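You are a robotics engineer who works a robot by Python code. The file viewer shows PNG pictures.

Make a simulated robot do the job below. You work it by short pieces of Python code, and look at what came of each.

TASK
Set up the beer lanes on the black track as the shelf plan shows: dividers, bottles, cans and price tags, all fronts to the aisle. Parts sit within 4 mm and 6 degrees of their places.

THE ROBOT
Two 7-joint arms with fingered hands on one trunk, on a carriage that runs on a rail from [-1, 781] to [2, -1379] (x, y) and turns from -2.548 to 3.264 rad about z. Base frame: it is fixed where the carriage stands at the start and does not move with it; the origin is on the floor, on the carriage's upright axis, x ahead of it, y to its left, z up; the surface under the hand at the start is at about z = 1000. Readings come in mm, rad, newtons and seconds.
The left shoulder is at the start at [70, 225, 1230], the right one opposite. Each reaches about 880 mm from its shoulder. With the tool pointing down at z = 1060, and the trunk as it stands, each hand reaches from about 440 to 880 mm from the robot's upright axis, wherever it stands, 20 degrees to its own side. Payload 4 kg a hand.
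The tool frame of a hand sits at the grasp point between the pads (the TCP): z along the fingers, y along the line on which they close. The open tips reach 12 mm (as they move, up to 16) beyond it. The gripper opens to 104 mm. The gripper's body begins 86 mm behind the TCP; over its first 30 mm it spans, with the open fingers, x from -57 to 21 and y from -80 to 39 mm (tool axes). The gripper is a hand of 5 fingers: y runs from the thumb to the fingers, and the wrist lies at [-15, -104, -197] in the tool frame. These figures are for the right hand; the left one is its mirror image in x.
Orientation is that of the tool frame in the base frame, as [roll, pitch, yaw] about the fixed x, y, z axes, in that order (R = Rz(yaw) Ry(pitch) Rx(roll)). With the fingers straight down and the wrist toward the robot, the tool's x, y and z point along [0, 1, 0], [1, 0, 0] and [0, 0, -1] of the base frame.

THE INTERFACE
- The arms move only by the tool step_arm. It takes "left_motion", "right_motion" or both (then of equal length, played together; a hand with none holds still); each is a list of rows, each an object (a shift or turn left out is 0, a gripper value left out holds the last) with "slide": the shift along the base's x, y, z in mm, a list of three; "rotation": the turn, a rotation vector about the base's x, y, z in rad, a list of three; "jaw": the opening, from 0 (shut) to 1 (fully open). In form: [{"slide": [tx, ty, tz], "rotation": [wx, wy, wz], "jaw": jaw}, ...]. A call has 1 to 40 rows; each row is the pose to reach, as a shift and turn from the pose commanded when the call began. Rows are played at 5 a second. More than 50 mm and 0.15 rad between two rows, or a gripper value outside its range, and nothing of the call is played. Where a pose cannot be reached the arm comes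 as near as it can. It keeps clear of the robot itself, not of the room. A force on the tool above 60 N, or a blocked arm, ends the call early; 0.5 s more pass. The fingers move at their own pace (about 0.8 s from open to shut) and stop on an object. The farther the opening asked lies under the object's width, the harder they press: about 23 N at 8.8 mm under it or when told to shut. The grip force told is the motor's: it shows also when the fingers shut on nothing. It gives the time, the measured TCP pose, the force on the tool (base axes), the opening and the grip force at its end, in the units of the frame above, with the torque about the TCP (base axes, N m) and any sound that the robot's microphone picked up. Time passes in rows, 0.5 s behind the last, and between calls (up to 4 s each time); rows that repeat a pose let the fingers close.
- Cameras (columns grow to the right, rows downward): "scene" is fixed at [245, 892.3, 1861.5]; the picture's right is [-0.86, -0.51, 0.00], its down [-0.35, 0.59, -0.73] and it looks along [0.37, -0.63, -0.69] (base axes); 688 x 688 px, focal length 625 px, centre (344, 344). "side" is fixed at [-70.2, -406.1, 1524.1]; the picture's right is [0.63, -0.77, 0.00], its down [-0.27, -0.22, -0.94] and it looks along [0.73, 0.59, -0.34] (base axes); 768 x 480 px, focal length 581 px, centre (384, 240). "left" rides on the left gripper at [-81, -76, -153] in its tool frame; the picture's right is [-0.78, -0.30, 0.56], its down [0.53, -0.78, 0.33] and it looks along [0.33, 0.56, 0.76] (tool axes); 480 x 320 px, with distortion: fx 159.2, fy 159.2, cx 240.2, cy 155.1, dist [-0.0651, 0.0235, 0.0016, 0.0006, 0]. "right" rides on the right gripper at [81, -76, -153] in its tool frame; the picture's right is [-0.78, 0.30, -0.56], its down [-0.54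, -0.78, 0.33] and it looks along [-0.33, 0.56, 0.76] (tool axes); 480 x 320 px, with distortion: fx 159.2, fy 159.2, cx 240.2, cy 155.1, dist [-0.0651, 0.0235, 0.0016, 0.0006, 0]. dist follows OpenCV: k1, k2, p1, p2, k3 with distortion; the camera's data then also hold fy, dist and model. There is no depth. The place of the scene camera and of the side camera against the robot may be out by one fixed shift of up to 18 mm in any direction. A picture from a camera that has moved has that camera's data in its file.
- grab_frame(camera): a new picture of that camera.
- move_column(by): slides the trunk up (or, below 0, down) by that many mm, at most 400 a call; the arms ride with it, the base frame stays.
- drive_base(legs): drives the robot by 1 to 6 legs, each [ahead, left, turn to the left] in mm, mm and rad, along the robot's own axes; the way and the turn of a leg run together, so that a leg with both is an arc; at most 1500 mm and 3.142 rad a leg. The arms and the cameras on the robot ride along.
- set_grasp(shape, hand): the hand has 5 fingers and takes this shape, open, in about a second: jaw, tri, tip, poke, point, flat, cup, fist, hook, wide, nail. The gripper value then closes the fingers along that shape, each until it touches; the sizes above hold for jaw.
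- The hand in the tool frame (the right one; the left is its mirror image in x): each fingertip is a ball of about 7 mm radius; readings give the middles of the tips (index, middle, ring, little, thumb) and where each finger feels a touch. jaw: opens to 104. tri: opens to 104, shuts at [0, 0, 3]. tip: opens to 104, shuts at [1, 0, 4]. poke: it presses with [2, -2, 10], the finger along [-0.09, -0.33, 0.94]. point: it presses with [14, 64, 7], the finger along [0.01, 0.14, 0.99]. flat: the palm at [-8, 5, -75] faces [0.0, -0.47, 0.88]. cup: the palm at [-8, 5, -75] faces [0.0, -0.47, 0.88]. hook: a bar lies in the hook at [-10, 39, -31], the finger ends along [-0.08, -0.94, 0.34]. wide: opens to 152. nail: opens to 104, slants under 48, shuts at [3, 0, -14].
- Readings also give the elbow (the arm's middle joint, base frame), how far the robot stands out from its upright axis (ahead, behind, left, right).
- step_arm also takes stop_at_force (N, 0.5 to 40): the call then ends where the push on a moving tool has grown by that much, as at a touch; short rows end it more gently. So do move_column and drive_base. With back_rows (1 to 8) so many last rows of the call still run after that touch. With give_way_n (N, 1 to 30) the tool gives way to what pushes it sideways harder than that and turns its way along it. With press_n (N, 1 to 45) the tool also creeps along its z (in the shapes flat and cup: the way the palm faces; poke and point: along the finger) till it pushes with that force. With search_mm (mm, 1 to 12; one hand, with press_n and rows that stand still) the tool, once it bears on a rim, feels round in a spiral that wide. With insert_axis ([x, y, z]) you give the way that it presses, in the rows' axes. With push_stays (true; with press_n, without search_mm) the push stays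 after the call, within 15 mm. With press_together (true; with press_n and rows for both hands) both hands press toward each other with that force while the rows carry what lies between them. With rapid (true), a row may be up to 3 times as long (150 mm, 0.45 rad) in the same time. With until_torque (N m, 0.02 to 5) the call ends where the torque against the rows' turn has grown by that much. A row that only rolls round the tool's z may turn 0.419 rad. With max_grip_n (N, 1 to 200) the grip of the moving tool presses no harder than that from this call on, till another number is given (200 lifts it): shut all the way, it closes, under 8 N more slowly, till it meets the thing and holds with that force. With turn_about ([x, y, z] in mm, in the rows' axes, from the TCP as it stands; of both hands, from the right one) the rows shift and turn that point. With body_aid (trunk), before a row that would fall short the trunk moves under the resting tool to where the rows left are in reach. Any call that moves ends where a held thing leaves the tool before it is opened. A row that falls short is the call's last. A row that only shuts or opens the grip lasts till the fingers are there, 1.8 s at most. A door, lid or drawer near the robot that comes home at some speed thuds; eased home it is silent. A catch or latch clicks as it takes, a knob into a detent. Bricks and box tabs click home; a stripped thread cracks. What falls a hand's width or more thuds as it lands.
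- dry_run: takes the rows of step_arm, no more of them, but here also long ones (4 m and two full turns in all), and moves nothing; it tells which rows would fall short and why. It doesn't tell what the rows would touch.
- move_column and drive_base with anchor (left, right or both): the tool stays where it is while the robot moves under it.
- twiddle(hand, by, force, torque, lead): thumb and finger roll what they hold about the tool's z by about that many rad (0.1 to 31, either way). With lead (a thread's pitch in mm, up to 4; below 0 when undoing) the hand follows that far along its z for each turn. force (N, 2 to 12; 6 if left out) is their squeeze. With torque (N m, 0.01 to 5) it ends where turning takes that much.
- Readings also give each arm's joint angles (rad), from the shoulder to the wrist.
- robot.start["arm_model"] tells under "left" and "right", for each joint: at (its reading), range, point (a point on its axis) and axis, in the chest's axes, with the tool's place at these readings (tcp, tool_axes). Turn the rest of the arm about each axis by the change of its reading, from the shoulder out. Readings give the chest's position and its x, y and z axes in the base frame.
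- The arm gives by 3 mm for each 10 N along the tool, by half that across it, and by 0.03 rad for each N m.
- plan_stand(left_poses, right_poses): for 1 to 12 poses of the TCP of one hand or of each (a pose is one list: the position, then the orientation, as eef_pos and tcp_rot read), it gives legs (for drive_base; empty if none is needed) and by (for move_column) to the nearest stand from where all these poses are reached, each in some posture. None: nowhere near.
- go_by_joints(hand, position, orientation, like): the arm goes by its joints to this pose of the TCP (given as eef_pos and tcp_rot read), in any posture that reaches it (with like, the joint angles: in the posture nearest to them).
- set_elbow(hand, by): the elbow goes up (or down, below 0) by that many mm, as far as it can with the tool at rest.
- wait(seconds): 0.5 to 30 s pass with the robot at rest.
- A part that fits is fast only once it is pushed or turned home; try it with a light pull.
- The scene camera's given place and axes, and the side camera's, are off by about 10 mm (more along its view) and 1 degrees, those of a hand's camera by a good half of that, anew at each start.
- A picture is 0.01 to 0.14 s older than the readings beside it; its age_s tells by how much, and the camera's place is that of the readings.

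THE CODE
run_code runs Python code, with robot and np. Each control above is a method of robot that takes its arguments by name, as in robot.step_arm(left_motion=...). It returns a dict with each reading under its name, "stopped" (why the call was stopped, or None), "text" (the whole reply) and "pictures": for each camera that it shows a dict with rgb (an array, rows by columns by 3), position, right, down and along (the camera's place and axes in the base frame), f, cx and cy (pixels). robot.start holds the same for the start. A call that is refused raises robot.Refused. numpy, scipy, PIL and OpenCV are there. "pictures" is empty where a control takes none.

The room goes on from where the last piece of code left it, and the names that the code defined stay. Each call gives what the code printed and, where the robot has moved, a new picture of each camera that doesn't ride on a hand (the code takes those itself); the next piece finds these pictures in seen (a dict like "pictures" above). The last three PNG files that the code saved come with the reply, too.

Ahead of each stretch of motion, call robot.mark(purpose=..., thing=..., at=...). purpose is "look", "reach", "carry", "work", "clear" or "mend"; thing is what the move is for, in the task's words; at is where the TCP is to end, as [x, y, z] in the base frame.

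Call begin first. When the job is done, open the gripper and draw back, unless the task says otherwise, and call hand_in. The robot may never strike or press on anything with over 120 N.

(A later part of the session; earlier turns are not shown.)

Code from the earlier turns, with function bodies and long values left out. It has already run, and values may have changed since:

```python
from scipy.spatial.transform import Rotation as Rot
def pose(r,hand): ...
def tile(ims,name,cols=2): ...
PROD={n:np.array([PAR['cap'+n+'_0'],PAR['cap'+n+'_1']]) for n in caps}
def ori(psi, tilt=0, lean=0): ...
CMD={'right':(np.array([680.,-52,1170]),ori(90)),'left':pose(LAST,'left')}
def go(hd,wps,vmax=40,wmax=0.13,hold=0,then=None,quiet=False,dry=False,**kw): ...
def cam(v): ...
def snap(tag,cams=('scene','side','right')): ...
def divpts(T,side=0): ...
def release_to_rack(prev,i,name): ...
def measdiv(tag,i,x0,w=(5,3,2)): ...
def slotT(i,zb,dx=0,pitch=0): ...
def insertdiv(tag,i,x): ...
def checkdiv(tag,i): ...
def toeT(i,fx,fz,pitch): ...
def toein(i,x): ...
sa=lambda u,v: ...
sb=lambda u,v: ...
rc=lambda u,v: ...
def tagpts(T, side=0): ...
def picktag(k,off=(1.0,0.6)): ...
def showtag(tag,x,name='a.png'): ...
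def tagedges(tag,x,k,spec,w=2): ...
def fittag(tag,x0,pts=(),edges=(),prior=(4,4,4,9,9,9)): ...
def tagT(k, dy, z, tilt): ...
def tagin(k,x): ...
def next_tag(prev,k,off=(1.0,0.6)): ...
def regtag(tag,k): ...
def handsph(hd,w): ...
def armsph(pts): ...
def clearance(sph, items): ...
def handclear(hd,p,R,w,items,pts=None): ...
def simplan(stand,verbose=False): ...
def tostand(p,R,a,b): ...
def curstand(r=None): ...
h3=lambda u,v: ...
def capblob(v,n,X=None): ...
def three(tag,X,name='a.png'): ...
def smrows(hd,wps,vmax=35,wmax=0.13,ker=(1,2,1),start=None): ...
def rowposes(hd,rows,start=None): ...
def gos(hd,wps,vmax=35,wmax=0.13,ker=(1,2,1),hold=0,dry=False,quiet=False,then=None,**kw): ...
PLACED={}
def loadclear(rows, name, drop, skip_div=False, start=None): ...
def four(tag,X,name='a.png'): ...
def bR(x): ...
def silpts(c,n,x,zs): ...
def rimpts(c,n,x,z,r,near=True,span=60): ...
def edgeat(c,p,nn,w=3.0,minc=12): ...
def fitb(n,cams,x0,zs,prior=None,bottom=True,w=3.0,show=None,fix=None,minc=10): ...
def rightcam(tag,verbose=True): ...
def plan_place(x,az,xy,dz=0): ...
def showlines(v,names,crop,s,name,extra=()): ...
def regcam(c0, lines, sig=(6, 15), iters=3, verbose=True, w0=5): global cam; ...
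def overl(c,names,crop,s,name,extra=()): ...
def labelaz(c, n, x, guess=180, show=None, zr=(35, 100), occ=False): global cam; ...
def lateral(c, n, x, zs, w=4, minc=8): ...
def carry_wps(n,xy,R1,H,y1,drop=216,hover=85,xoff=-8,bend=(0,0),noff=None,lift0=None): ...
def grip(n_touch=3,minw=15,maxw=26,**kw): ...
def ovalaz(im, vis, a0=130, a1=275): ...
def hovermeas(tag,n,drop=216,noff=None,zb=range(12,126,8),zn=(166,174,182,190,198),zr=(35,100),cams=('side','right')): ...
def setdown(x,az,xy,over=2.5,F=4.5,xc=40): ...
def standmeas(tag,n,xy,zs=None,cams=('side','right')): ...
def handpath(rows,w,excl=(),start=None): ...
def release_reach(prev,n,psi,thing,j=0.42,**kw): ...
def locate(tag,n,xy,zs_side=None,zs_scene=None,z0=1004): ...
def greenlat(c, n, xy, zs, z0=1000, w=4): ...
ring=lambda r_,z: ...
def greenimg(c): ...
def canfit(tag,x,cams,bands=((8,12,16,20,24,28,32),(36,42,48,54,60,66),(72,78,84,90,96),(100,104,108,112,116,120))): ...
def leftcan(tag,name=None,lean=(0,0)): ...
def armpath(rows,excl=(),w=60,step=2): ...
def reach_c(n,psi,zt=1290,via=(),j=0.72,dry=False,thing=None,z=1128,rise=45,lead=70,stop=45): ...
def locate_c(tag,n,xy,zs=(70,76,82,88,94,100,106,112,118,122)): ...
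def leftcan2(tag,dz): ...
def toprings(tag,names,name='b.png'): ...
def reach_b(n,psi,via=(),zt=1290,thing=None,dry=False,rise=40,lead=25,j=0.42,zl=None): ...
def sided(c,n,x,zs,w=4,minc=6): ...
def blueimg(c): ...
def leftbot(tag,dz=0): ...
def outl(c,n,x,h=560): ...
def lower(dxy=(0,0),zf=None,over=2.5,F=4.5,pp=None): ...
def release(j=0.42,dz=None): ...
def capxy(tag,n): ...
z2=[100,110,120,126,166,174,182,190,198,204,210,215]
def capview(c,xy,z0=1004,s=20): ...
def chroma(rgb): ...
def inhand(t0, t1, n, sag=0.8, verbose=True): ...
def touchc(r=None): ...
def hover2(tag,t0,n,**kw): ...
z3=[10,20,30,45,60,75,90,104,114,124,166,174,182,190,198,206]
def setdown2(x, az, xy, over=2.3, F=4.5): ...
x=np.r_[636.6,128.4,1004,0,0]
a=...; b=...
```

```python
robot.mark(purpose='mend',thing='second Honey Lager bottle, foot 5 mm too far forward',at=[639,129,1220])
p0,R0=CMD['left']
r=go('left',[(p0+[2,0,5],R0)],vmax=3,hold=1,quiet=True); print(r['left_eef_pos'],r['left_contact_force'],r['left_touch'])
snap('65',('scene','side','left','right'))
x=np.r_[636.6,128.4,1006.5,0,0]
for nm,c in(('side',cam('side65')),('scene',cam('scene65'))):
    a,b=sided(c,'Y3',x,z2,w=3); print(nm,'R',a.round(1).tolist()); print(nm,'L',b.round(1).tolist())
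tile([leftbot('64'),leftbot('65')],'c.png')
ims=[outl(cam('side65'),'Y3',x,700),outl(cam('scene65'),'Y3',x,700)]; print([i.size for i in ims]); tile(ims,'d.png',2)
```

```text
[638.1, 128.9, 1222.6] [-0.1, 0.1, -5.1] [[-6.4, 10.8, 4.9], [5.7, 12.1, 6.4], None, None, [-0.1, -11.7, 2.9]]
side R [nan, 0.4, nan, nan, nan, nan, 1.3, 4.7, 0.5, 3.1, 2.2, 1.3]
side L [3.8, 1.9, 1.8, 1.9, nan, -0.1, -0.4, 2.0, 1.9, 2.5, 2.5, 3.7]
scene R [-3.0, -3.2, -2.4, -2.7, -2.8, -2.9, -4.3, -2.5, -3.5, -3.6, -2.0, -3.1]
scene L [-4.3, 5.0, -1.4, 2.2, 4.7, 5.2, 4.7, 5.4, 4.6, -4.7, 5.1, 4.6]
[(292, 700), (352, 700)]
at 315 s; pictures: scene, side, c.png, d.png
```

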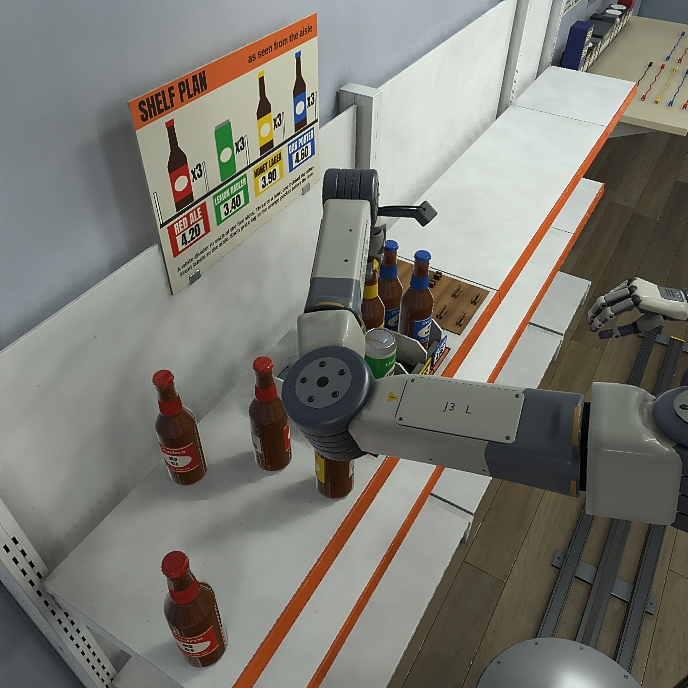

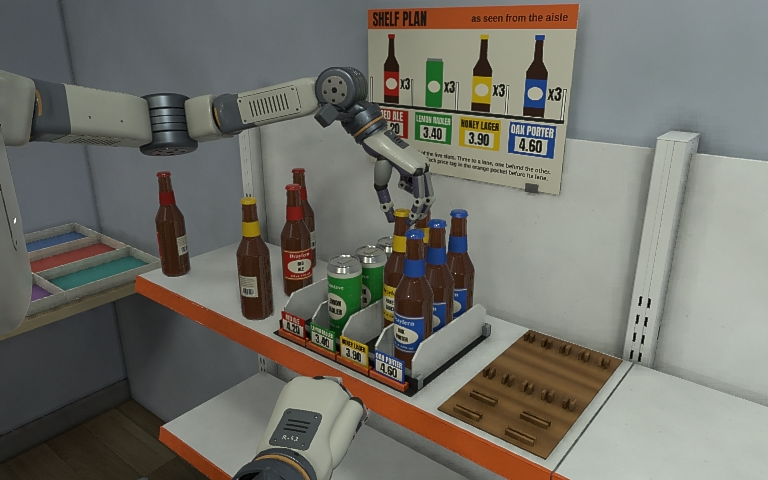

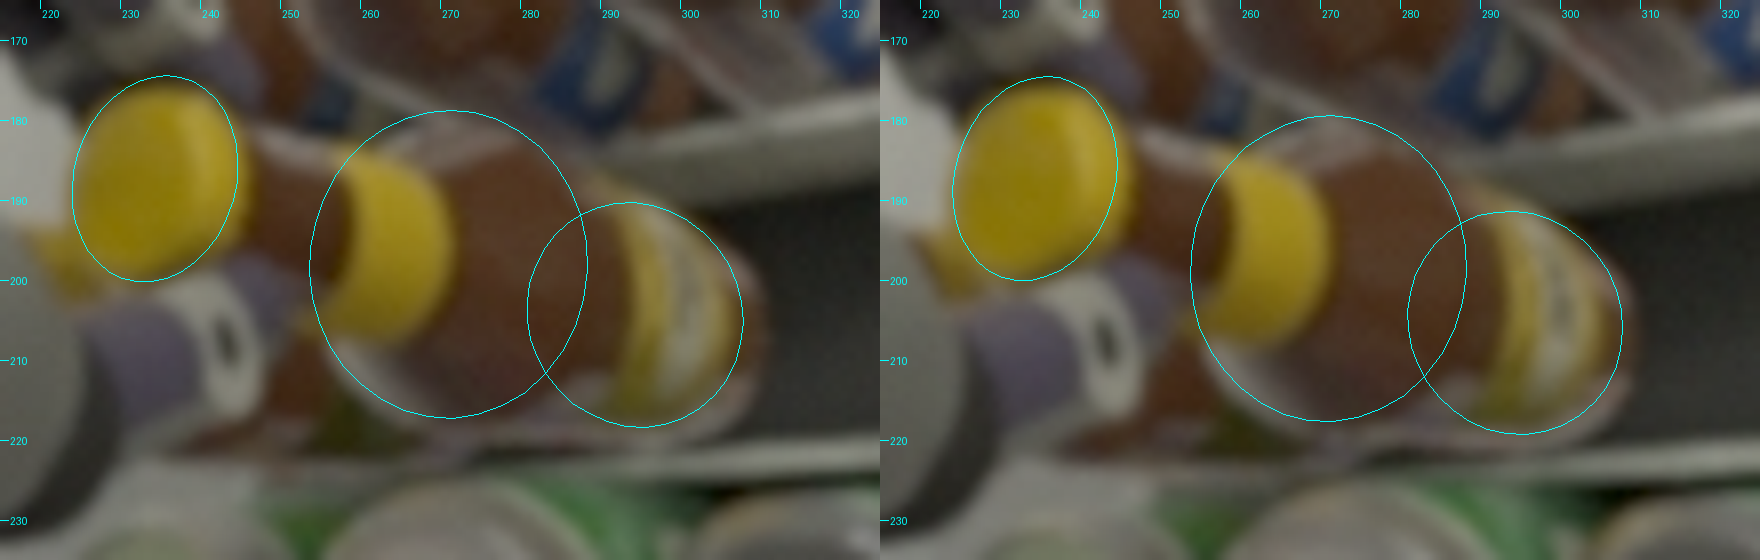

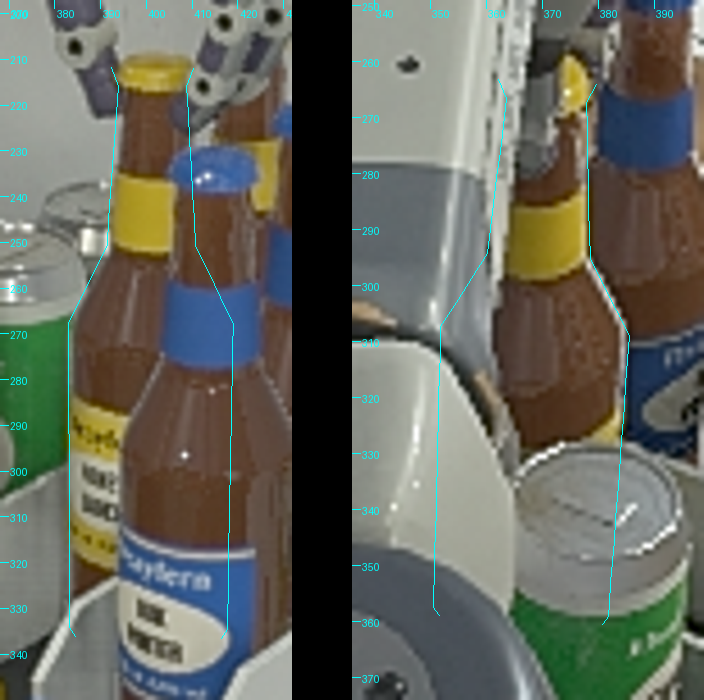

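```python
p0,R0=CMD['left']
r=go('left',[(p0+[0,0,-5],R0)],vmax=1.7,hold=1,quiet=True); print(r['left_eef_pos'],r['left_contact_force'])
snap('66',('scene','side','left','right'))
x=np.r_[636.6,128.4,1004,0,0]
for nm,c in(('side',cam('side66')),('scene',cam('scene66'))):
    a,b=sided(c,'Y3',x,z2,w=3); print(nm,'R',a.round(1).tolist()); print(nm,'L',b.round(1).tolist())
tile([leftbot('65'),leftbot('66')],'c.png')
```

```text
[637.1, 127.2, 1220.5] [-0.6, 0.1, -2.1]
side R [3.9, 0.6, nan, nan, nan, nan, 1.6, 5.2, nan, 1.9, 2.8, 1.0]
side L [2.8, 1.8, 1.8, 1.9, 0.7, 0.0, 0.9, 2.1, 2.1, 2.8, 2.5, 3.7]
scene R [-1.0, -1.3, -0.5, -0.8, -1.2, -5.5, -4.1, -2.1, -2.0, -1.7, -1.6, -1.6]
scene L [-2.7, nan, 0.4, 4.2, nan, nan, nan, -3.3, nan, -3.0, -3.5, nan]
at 316 s; pictures: scene, side, c.png
```

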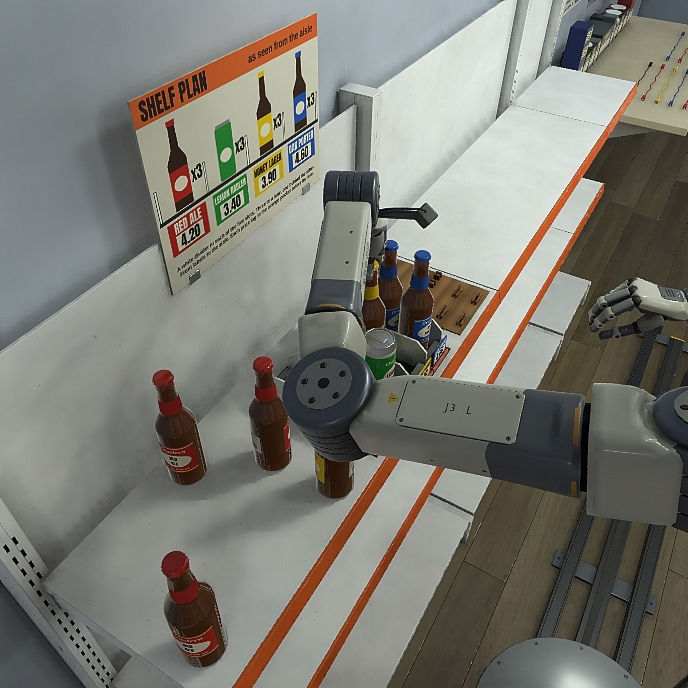

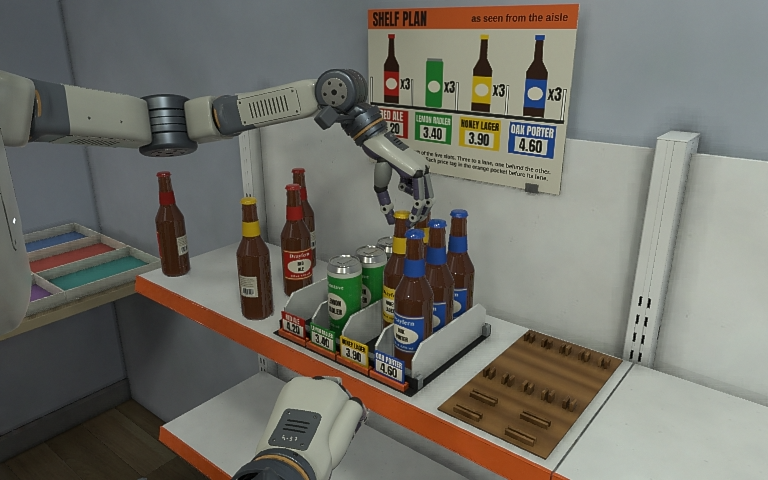

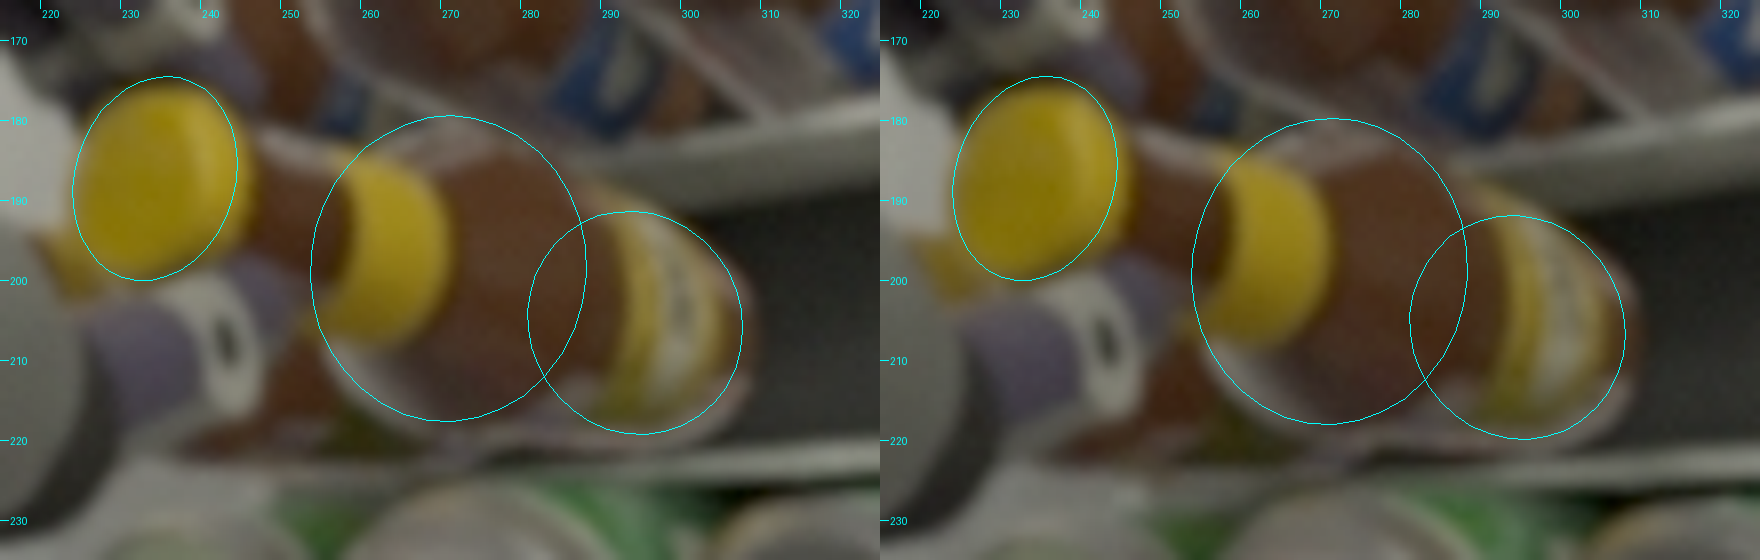

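```python
PROD['Y3']=np.array([635.3,127.4]); PLACED['Y3']=1
robot.mark(purpose='clear',thing='second Honey Lager bottle',at=(CMD['left'][0]+[0,0,38]).tolist())
r=release(); print('open',r['left_width'],r['left_contact_force']); assert r['left_width']>38
p0,R0=CMD['left']; R=ori(-72); p=np.r_[PROD['Y2'],1220.3]-R[:,1]*1.2+[.6,.4,0]
robot.mark(purpose='mend',thing='first Honey Lager bottle, 4 mm off its place',at=p.tolist())
wps=[(p0+[0,0,36],R0,None,16),(np.r_[(p0[:2]+p[:2])/2,1264],R,None,20),(p+[0,0,36],R,None,20),(p,R,None,12)]
rows,_=smrows('left',wps,vmax=20,ker=(1,2,1)); print(handpath(rows,43,('Y2','Y3')))
r=gos('left',wps,vmax=20,ker=(1,2,1),hold=1)
snap('67',('scene','side','left','right'))
print(capblob('left67','Y2',np.r_[PROD['Y2'],1228])[0])
tile([leftbot('67'),leftbot('62')],'c.png')
x=np.r_[636.6,128.4,1004,0,0]
for nm,c in(('side',cam('side67')),('scene',cam('scene67'))):
    a,b=sided(c,'Y3',x,z2,w=3); print(nm,'R',a.round(1).tolist()); print(nm,'L',b.round(1).tolist())
```

```text
open 43.8 [0.5, 0.1, 0.1]
(13.2, 'B2', 'row', 0, 'last', 16.0, 'B1')
t=320.6 stopped=None
 left p=[ 703.4  132.6 1219.7] yaw/rx/ry=[-72.2  -0.3   0.2] F=[0.7, -0.6, 0.2] T=[-0.01, 0.03, -0.01] w=43.8 g=0.0 q=[ 1.33  0.43 -1.12  1.07  1.45 -1.15 -0.38]
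 left joints allow a turn about the tool's z of: [0.698, -2.443]
[236.4 188.9]
side R [3.9, 0.5, nan, nan, nan, nan, 1.6, 5.2, -2.6, -1.5, -0.3, -1.5]
side L [0.6, 0.1, 0.1, 0.3, nan, nan, -2.0, -0.9, -0.1, -0.3, -0.9, -0.7]
scene R [0.8, 1.7, 1.4, 1.0, 0.8, 0.7, 0.9, 1.3, 1.4, 1.6, 1.6, 1.8]
scene L [nan, nan, nan, -1.4, 4.6, 4.0, 4.6, 4.0, 5.1, 4.3, 4.0, 3.6]
at 321 s; pictures: scene, side, c.png
```

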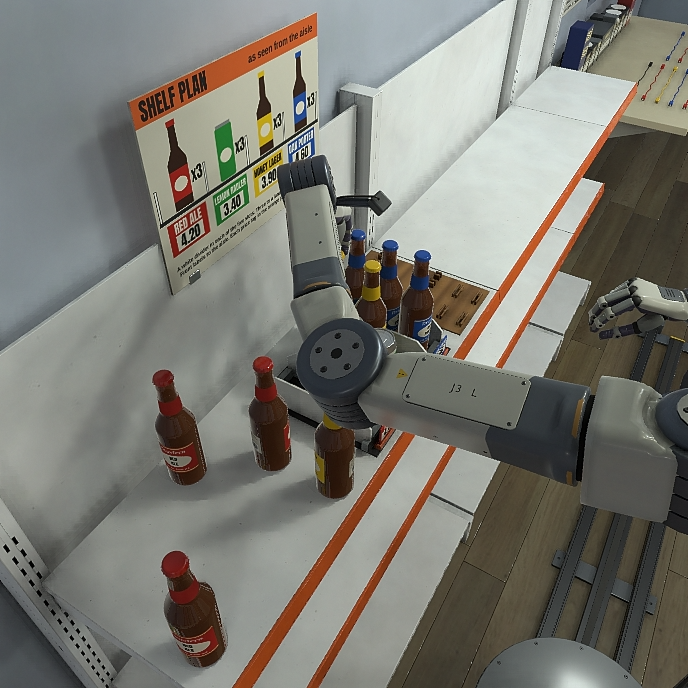

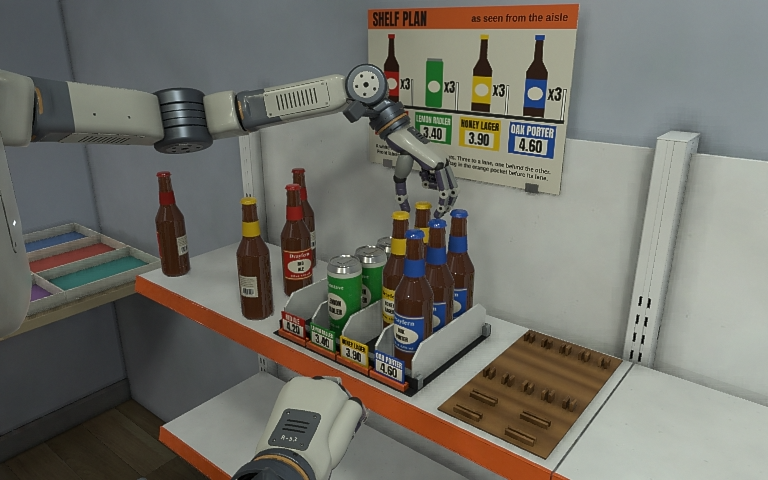

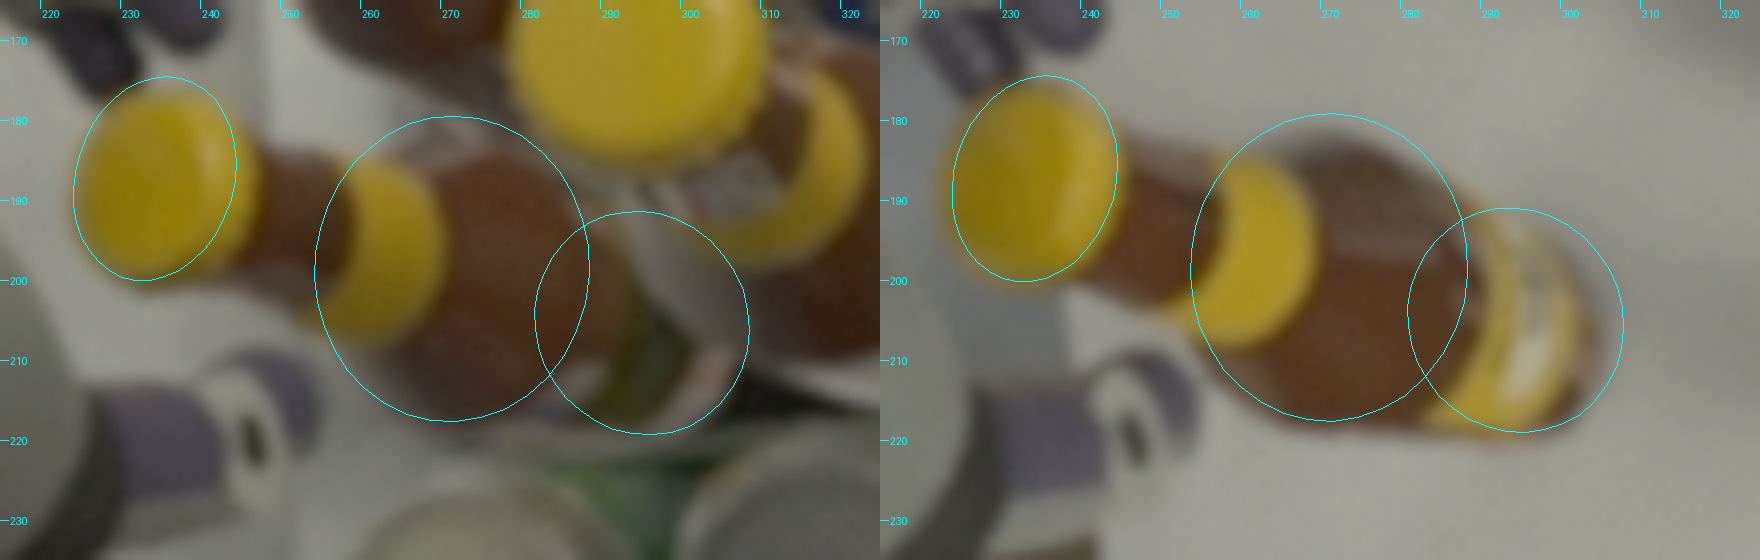

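```python
PROD['Y3']=np.array([634.5,127.6])
p,R=CMD['left']; p=p+R@[-1.2,-.5,0]
r=go('left',[(p,R)],then=0.0,quiet=True); print(r['left_width'],r['left_gripper_force'],r['left_touch'],r['left_contact_force'])
if sum(t is not None for t in r['left_touch'])==3:
    r=go('left',[(p+[-.5,-.5,3],R,None,2),(p+[-2.6,-3.2,4.5],R,None,2)],hold=1,quiet=True); print(r['left_eef_pos'],r['left_contact_force'],r['left_width'],r['left_touch'])
snap('68',('scene','side','left','right'))
inhand('67','68','Y2')
tile([leftbot('67'),leftbot('68')],'c.png')
x=np.r_[699.6,128.4,1006.5,0,0]
for nm,c in(('side',cam('side68')),('right',rightcam('68'))):
    a,b=sided(blueimg(c),'Y2',x,z2,w=3); print(nm,'R',a.round(1).tolist()); print(nm,'L',b.round(1).tolist())
```

```text
19.2 14.3 [[-5.7, 12.0, 4.0], [7.5, 11.5, 3.4], None, None, [-1.3, -10.8, 2.8]] [-0.6, -0.1, 1.0]
[700.5, 129.5, 1221.3] [-0.1, 0.4, -5.0] 17.4 [[-5.7, 12.5, 3.3], [6.6, 12.3, 5.7], None, None, [-1.7, -11.1, 2.9]]
in hand: upper [0.5 0.5] label [ 4.  -1.9] -> grip [-0.8  1.5] foot [ 6.  -3.3]
right 11 [-0.3, 0.8, 3.0, -4.6, 3.5, 4.0] rms 0.26
side R [nan, -2.9, nan, nan, nan, nan, 3.4, nan, -2.7, 1.3, 3.4, 0.7]
side L [nan, nan, nan, 4.1, -3.7, nan, 0.5, 1.2, 1.5, 1.7, 1.6, -1.0]
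right R [nan, nan, nan, nan, 0.5, 1.1, 0.9, 0.1, 0.9, 4.4, 6.9, 5.7]
right L [nan, nan, nan, nan, nan, nan, nan, nan, nan, nan, nan, nan]
at 324 s; pictures: scene, side, c.png
```

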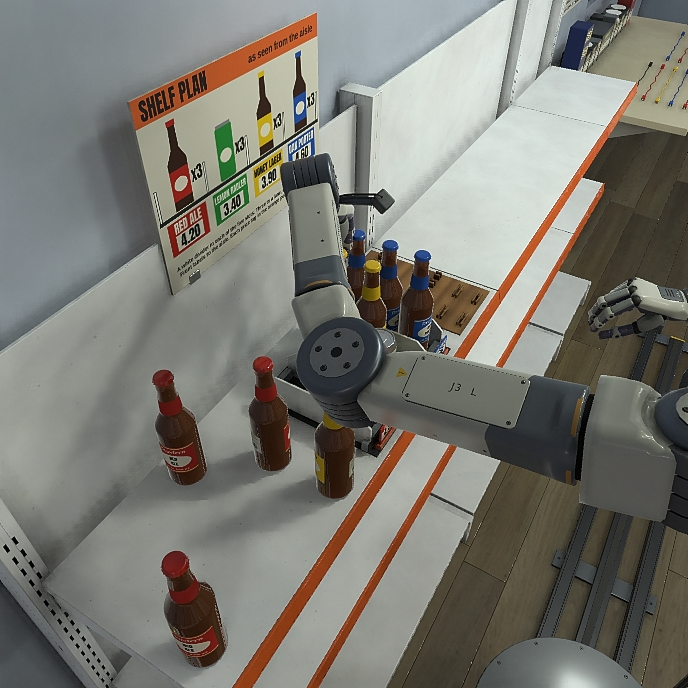

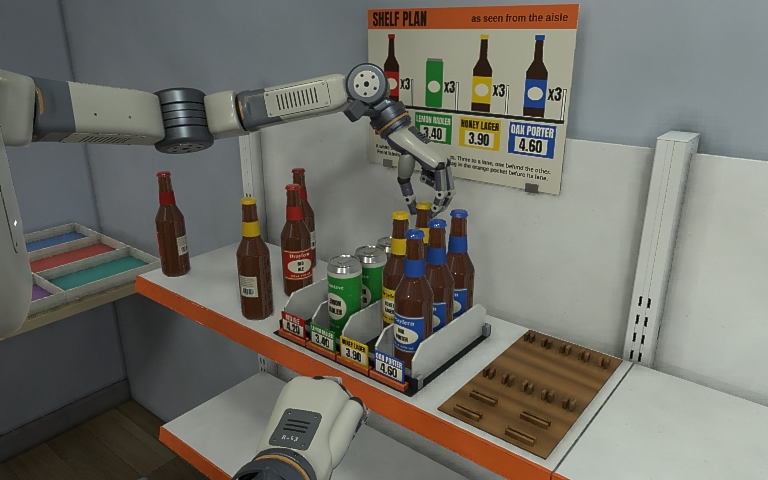

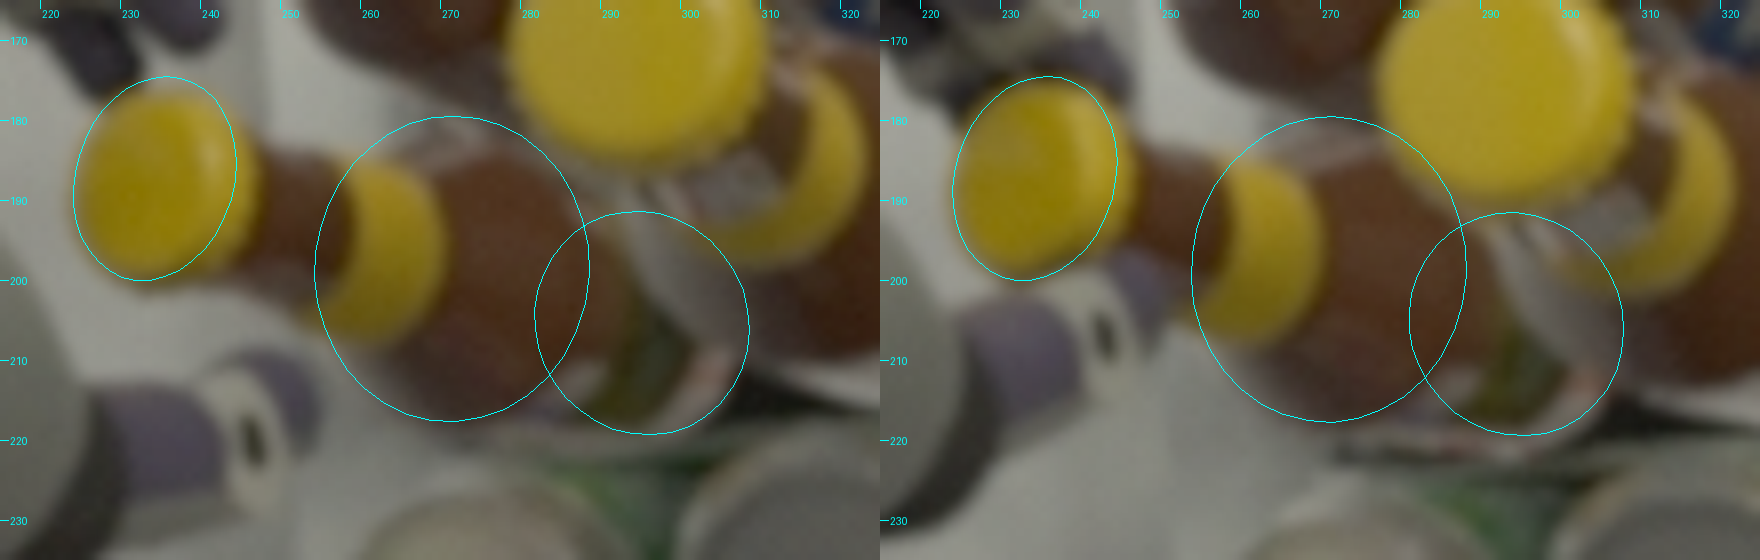

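```python
p,R=CMD['left']; Q=Rot.from_rotvec([-2.6/216,0.8/216,0]).as_matrix(); print((Q@[0,0,-216]).round(1))
r=go('left',[(p+[0,0,-.5],Q@R),(p+[0,0,-5],Q@R,None,1.7)],wmax=.007,hold=1,quiet=True); print(r['left_eef_pos'],r['left_contact_force'])
snap('69',('scene','side','left','right'))
tile([leftbot('68'),leftbot('69')],'c.png')
it2={k:np.r_[q,1004 if k in PLACED else 1000] for k,q in PROD.items() if k!='C1'}
for ps in range(-130,-40,10):
    b=handclear('left',np.r_[PROD['C1'],1132],ori(ps),72,it2); print(ps,round(b[0],1),b[1],end=' | ')
```

```text
[  -0.8   -2.6 -216. ]
[699.0, 130.2, 1219.9] [-0.1, -0.7, 0.2]
-130 12.6 C2 | -120 16.8 C2 | -110 15.8 C2 | -100 15.4 C2 | -90 15.5 C2 | -80 13.3 C2 | -70 11.3 Y3 | -60 6.4 C2 | -50 -1.3 C2 |
at 325 s; pictures: scene, side, c.png
```

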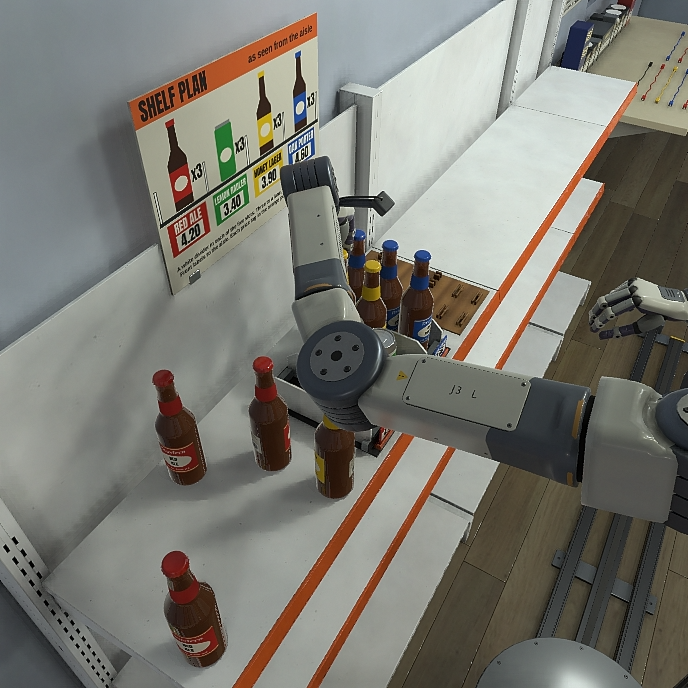

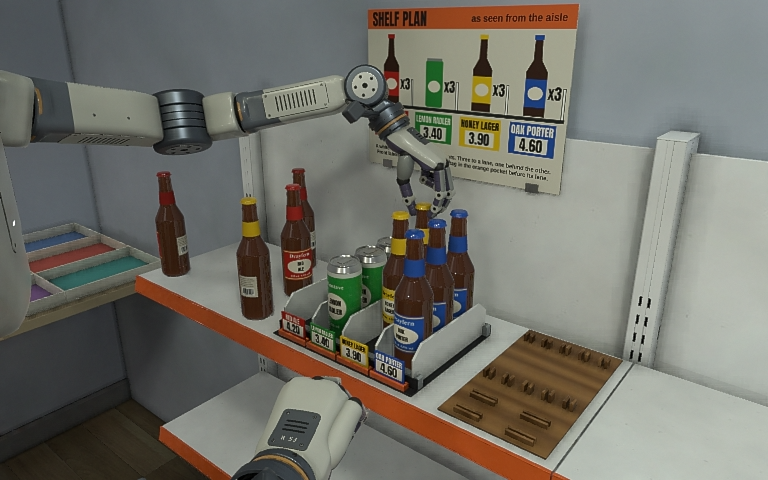

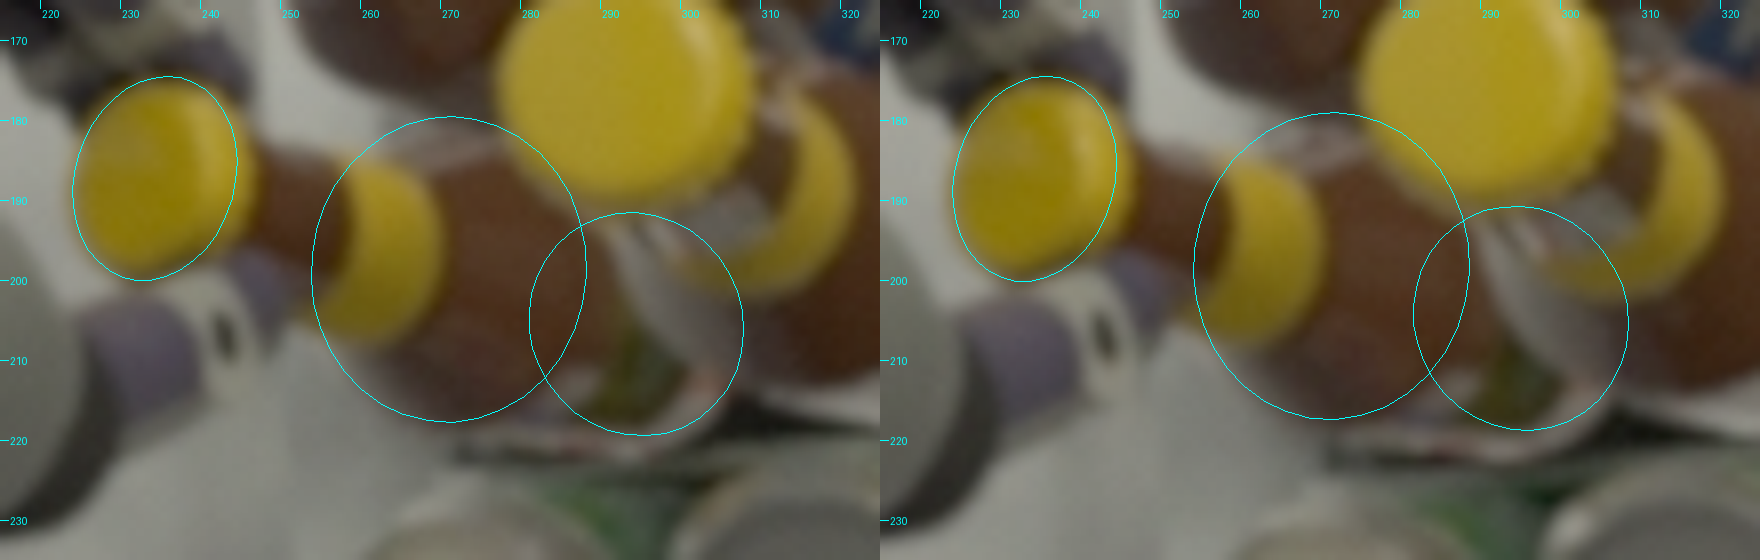

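```python
PROD['Y2']=np.array([699.8,128.7]); PROD['C1']=np.array([576.4,201.0])
p0,R0=CMD['left']; R=ori(-102); p=np.r_[PROD['C1'],1132]-R[:,1]*(-0.8)
wps=[(p0+[0,0,36],R0,None,18),(p0+[-18,14,52],R0),(np.r_[p[:2]+[10,8],1262],R,0.68),(p+[0,0,80],R,None,30),(p+[0,0,32],R,None,24),(p,R,None,11)]
rows=gos('left',wps,vmax=36,ker=(1,2,1),dry=True); hp=handpath(rows[4:],71,('C1','Y2')); print(hp,armpath(rows))
if hp[0]>11:
    robot.mark(purpose='clear',thing='first Honey Lager bottle',at=(CMD['left'][0]+[0,0,38]).tolist())
    r=release(); print('open',r['left_width'],r['left_contact_force']); assert r['left_width']>38
    robot.mark(purpose='mend',thing='first Lemon Radler can, 3.5 mm off its place',at=p.tolist())
    r=gos('left',wps,vmax=36,ker=(1,2,1),hold=1)
    snap('70',('scene','side','left','right'))
    tile([leftcan('55'),leftcan('70')],'c.png'); toprings('70',('C1','C2','C3'))
    x=np.r_[699.6,128.4,1004,0,0]
    for nm,c in(('side',cam('side70')),('scene',cam('scene70'))):
        a,b=sided(blueimg(c),'Y2',x,z2,w=3); print(nm,'R',a.round(1).tolist()); print(nm,'L',b.round(1).tolist())
```

```text
16 every row is in reach
left fingertips at the last pose, as now bent (base frame): [[565.0, 186.0, 1129.0], [581.0, 182.0, 1127.0], [602.0, 199.0, 1196.0], [614.0, 198.0, 1201.0], [579.0, 215.0, 1128.0]]
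(2.4, 'B1', 'row', 0, 'last', 15.5, 'C2') (49.4, 'Y1', 8)
at 325 s; pictures: scene, side
```

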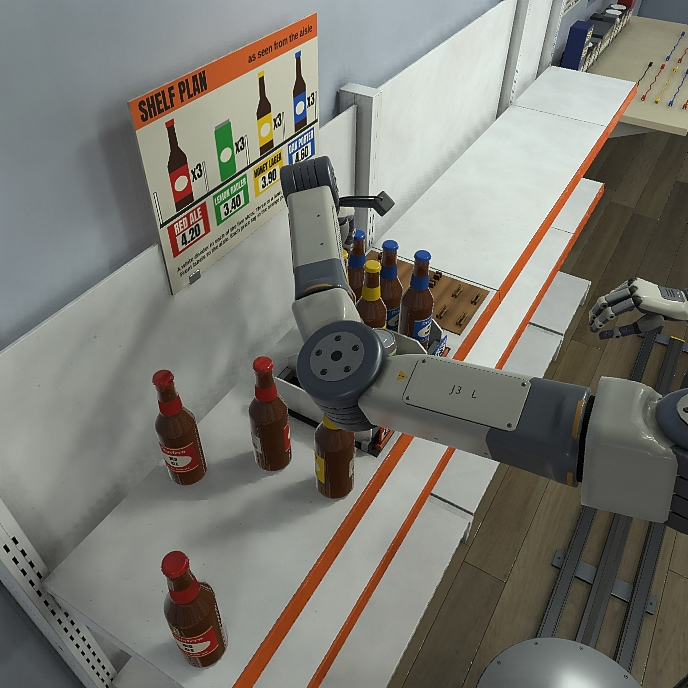

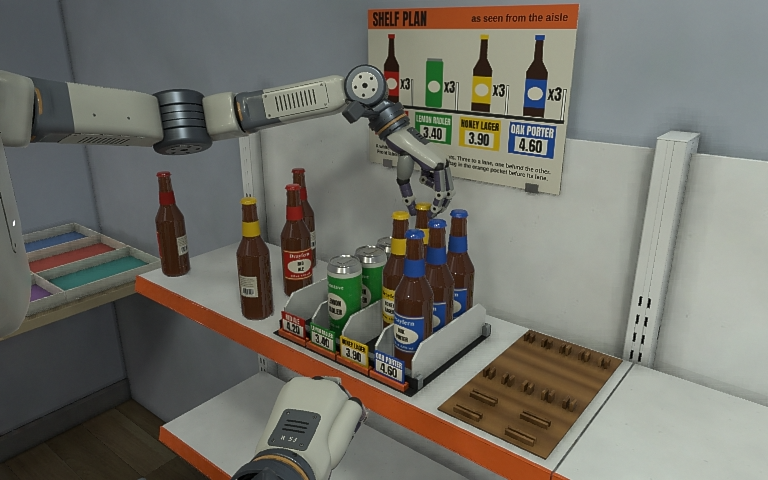

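```python
def handpath2(rows,w0,excl=()):
    it={k:np.r_[q,1004 if k in PLACED else 1000] for k,q in PROD.items() if k not in excl}
    P=rowposes('left',rows); W=[w0]
    for r_ in rows: W.append(r_['jaw']*106 if 'jaw' in r_ else W[-1])
    g=[handclear('left',p,R,w,it) for (p,R),w in zip(P,W)]; i=int(np.argmin([q[0] for q in g]))
    return round(float(g[i][0]),1),g[i][1],'row',i,'last',round(float(g[-1][0]),1),g[-1][1]
hp=handpath2(rows,44,('C1','Y2')); print(hp)
if hp[0]>11:
    robot.mark(purpose='clear',thing='first Honey Lager bottle',at=(CMD['left'][0]+[0,0,38]).tolist())
    r=release(); print('open',r['left_width'],r['left_contact_force']); assert r['left_width']>38
    robot.mark(purpose='mend',thing='first Lemon Radler can, 3.5 mm off its place',at=p.tolist())
    r=gos('left',wps,vmax=36,ker=(1,2,1),hold=1)
    snap('70',('scene','side','left','right'))
    tile([leftcan('55'),leftcan('70')],'c.png'); toprings('70',('C1','C2','C3'))
    x=np.r_[699.6,128.4,1004,0,0]
    for nm,c in(('side',cam('side70')),('scene',cam('scene70'))):
        a,b=sided(blueimg(c),'Y2',x,z2,w=3); print(nm,'R',a.round(1).tolist()); print(nm,'L',b.round(1).tolist())
```

```text
(12.6, 'B1', 'row', 0, 'last', 15.5, 'C2')
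open 44.4 [0.0, -0.3, -0.5]
t=330.3 stopped=None
 left p=[ 575.3  200.5 1130.6] yaw/rx/ry=[-102.    -0.1    0.5] F=[0.0, 0.5, 0.8] T=[-0.01, 0.01, -0.02] w=68.3 g=0.1 q=[ 1.06  0.69 -1.1   1.51  1.63 -1.2  -0.79]
 left joints allow a turn about the tool's z of: [2.269, -3.491]
side R [nan, -2.8, nan, nan, 1.1, nan, nan, 3.9, -4.0, -0.9, -0.4, -1.4]
side L [nan, nan, nan, 4.3, -3.7, -0.5, -1.6, -0.5, -0.7, -0.4, -1.2, -0.7]
scene R [-0.4, -0.6, -1.2, -2.9, -2.9, -4.9, nan, 0.9, -0.5, -2.0, -1.7, -1.5]
scene L [-2.0, nan, nan, nan, nan, nan, -3.4, nan, nan, nan, nan, nan]
at 330 s; pictures: scene, side, c.png, b.png
```

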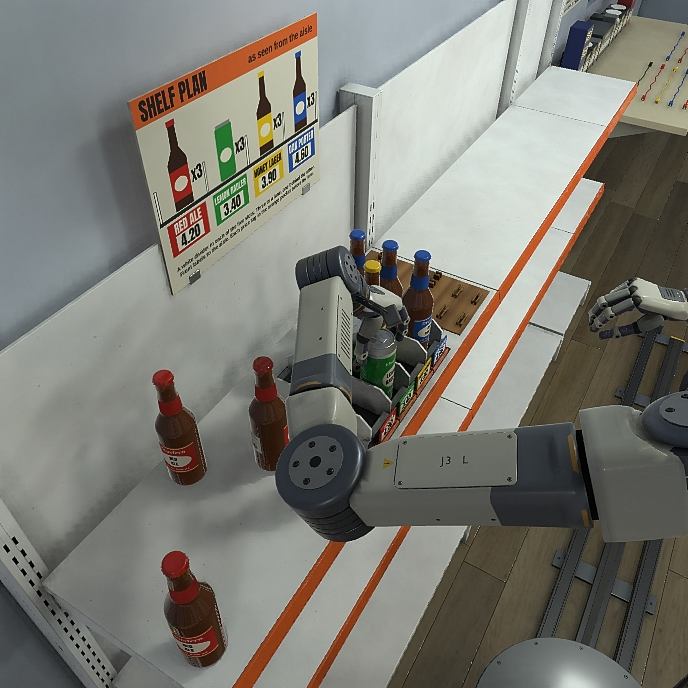

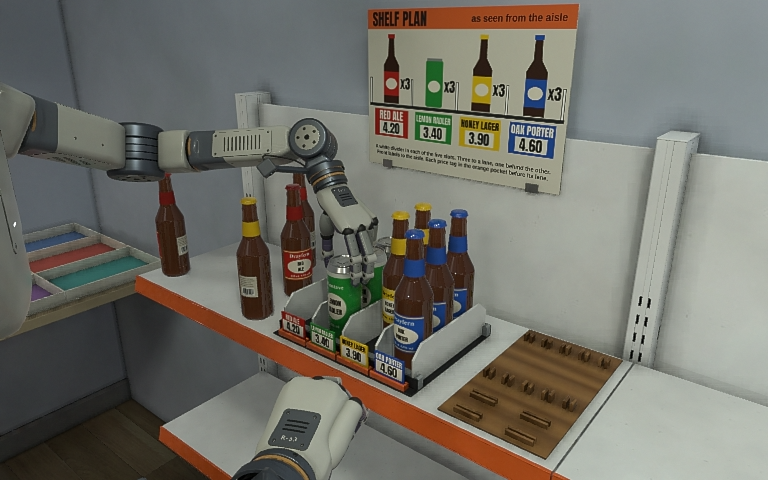

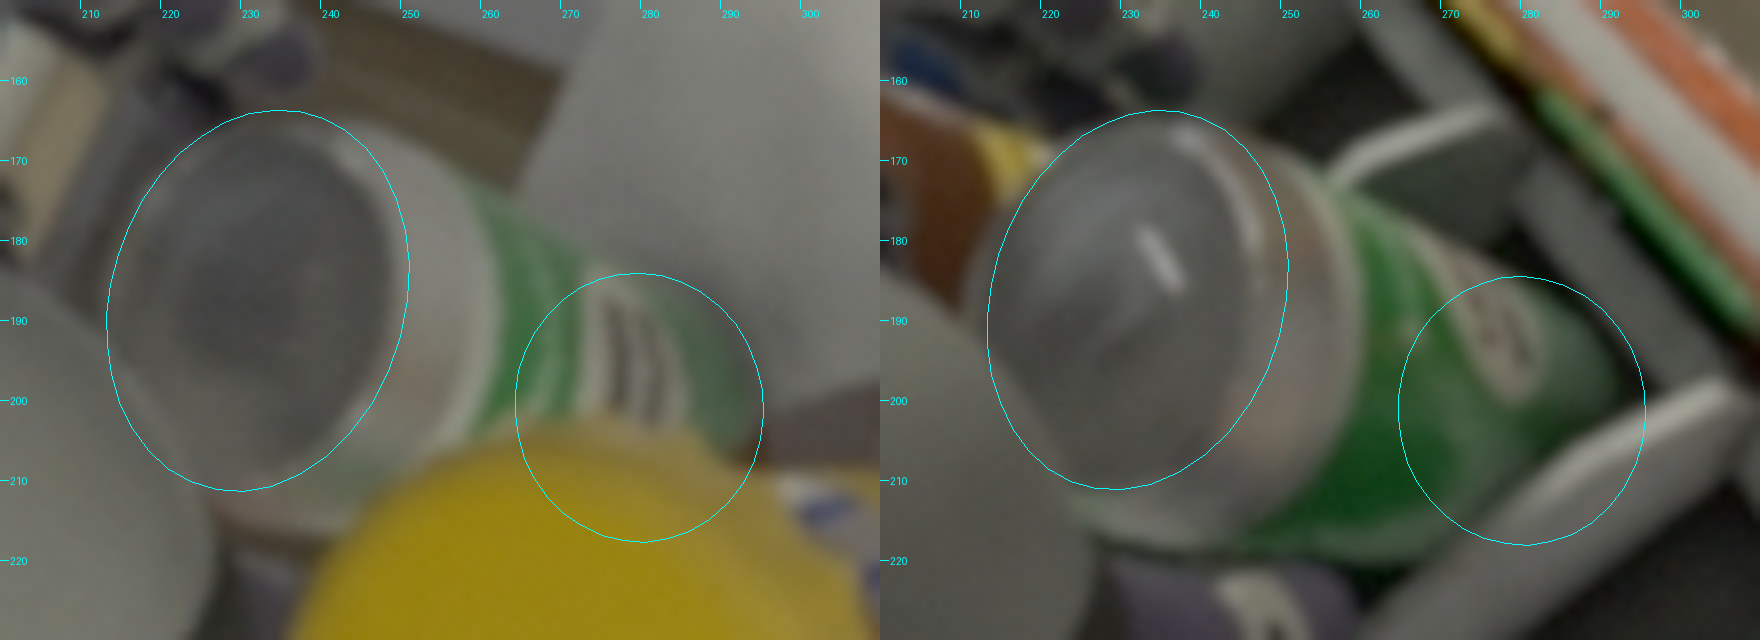

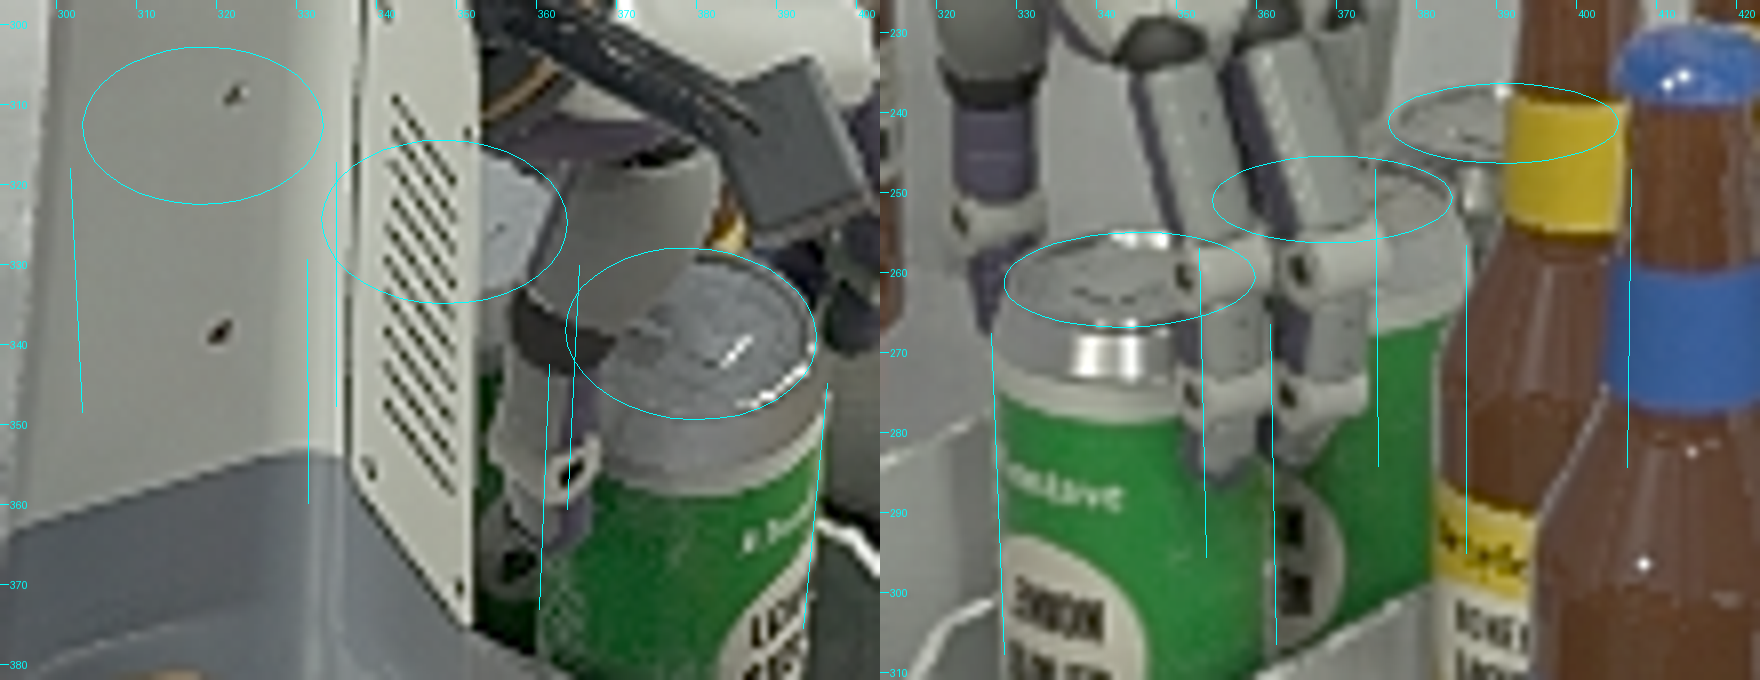

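```python
p,R=CMD['left']; p=p+R@[1.6,-.5,0]
r=go('left',[(p,R)],then=0.0,quiet=True); print(r['left_width'],r['left_gripper_force'],r['left_touch'],r['left_contact_force'])
if sum(t is not None for t in r['left_touch'])==3:
    r=go('left',[(p+[-.4,-.4,2.6],R,None,2),(p+[-2.4,-2.3,3.6],R,None,2)],hold=1,quiet=True); print(r['left_eef_pos'],r['left_contact_force'],r['left_width'],r['left_touch'])
snap('71',('scene','side','left','right'))
def canlat(tag,n,xy,z0=1004,cams=('side','scene')):
    x=np.r_[xy,z0,0,0]; zc=[30,40,50,60,70,80,90,100,110,118]
    for nm in cams:
        c=cam(nm+tag) if nm!='right' else rightcam(tag,False)
        a,b=sided(greenimg(c),n,x,zc,w=3); print(tag,nm,'R',a.round(1).tolist(),'L',b.round(1).tolist())
canlat('70','C1',[576.4,201]); canlat('71','C1',[574,198.7],1006)
tile([leftcan('70'),leftcan('71')],'c.png')
PROD['C1']=np.array([574,198.7]); toprings('71',('C1',))
```

```text
51.0 20.2 [[-7.2, 27.9, 4.1], [6.5, 26.1, 4.5], None, None, [0.1, -29.2, 3.1]] [-0.1, 0.2, 0.8]
[575.4, 197.4, 1134.2] [0.5, 0.0, -4.1] 47.0 [[-7.4, 28.4, 3.6], [6.5, 28.0, 3.9], None, None, [0.2, -28.3, 2.9]]
70 side R [nan, nan, nan, -2.9, -3.0, -2.7, -2.5, -1.8, -1.7, nan] L [2.7, 0.4, nan, nan, nan, nan, 1.8, 0.7, 2.0, 0.9]
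70 scene R [-0.9, 2.7, nan, nan, nan, -4.3, -1.4, -2.1, -1.1, 2.3] L [nan, nan, 1.5, -4.2, nan, nan, nan, nan, nan, nan]
71 side R [nan, nan, nan, -1.4, -1.2, -1.0, -1.0, -0.5, -3.6, nan] L [3.9, 2.7, nan, nan, nan, nan, 3.6, 2.2, 2.8, 1.5]
71 scene R [-2.1, 2.8, nan, nan, nan, -5.0, -1.4, -1.7, -0.7, 2.6] L [nan, 1.8, 1.9, -2.6, nan, -2.0, nan, -3.4, nan, nan]
at 333 s; pictures: scene, side, c.png, b.png
```

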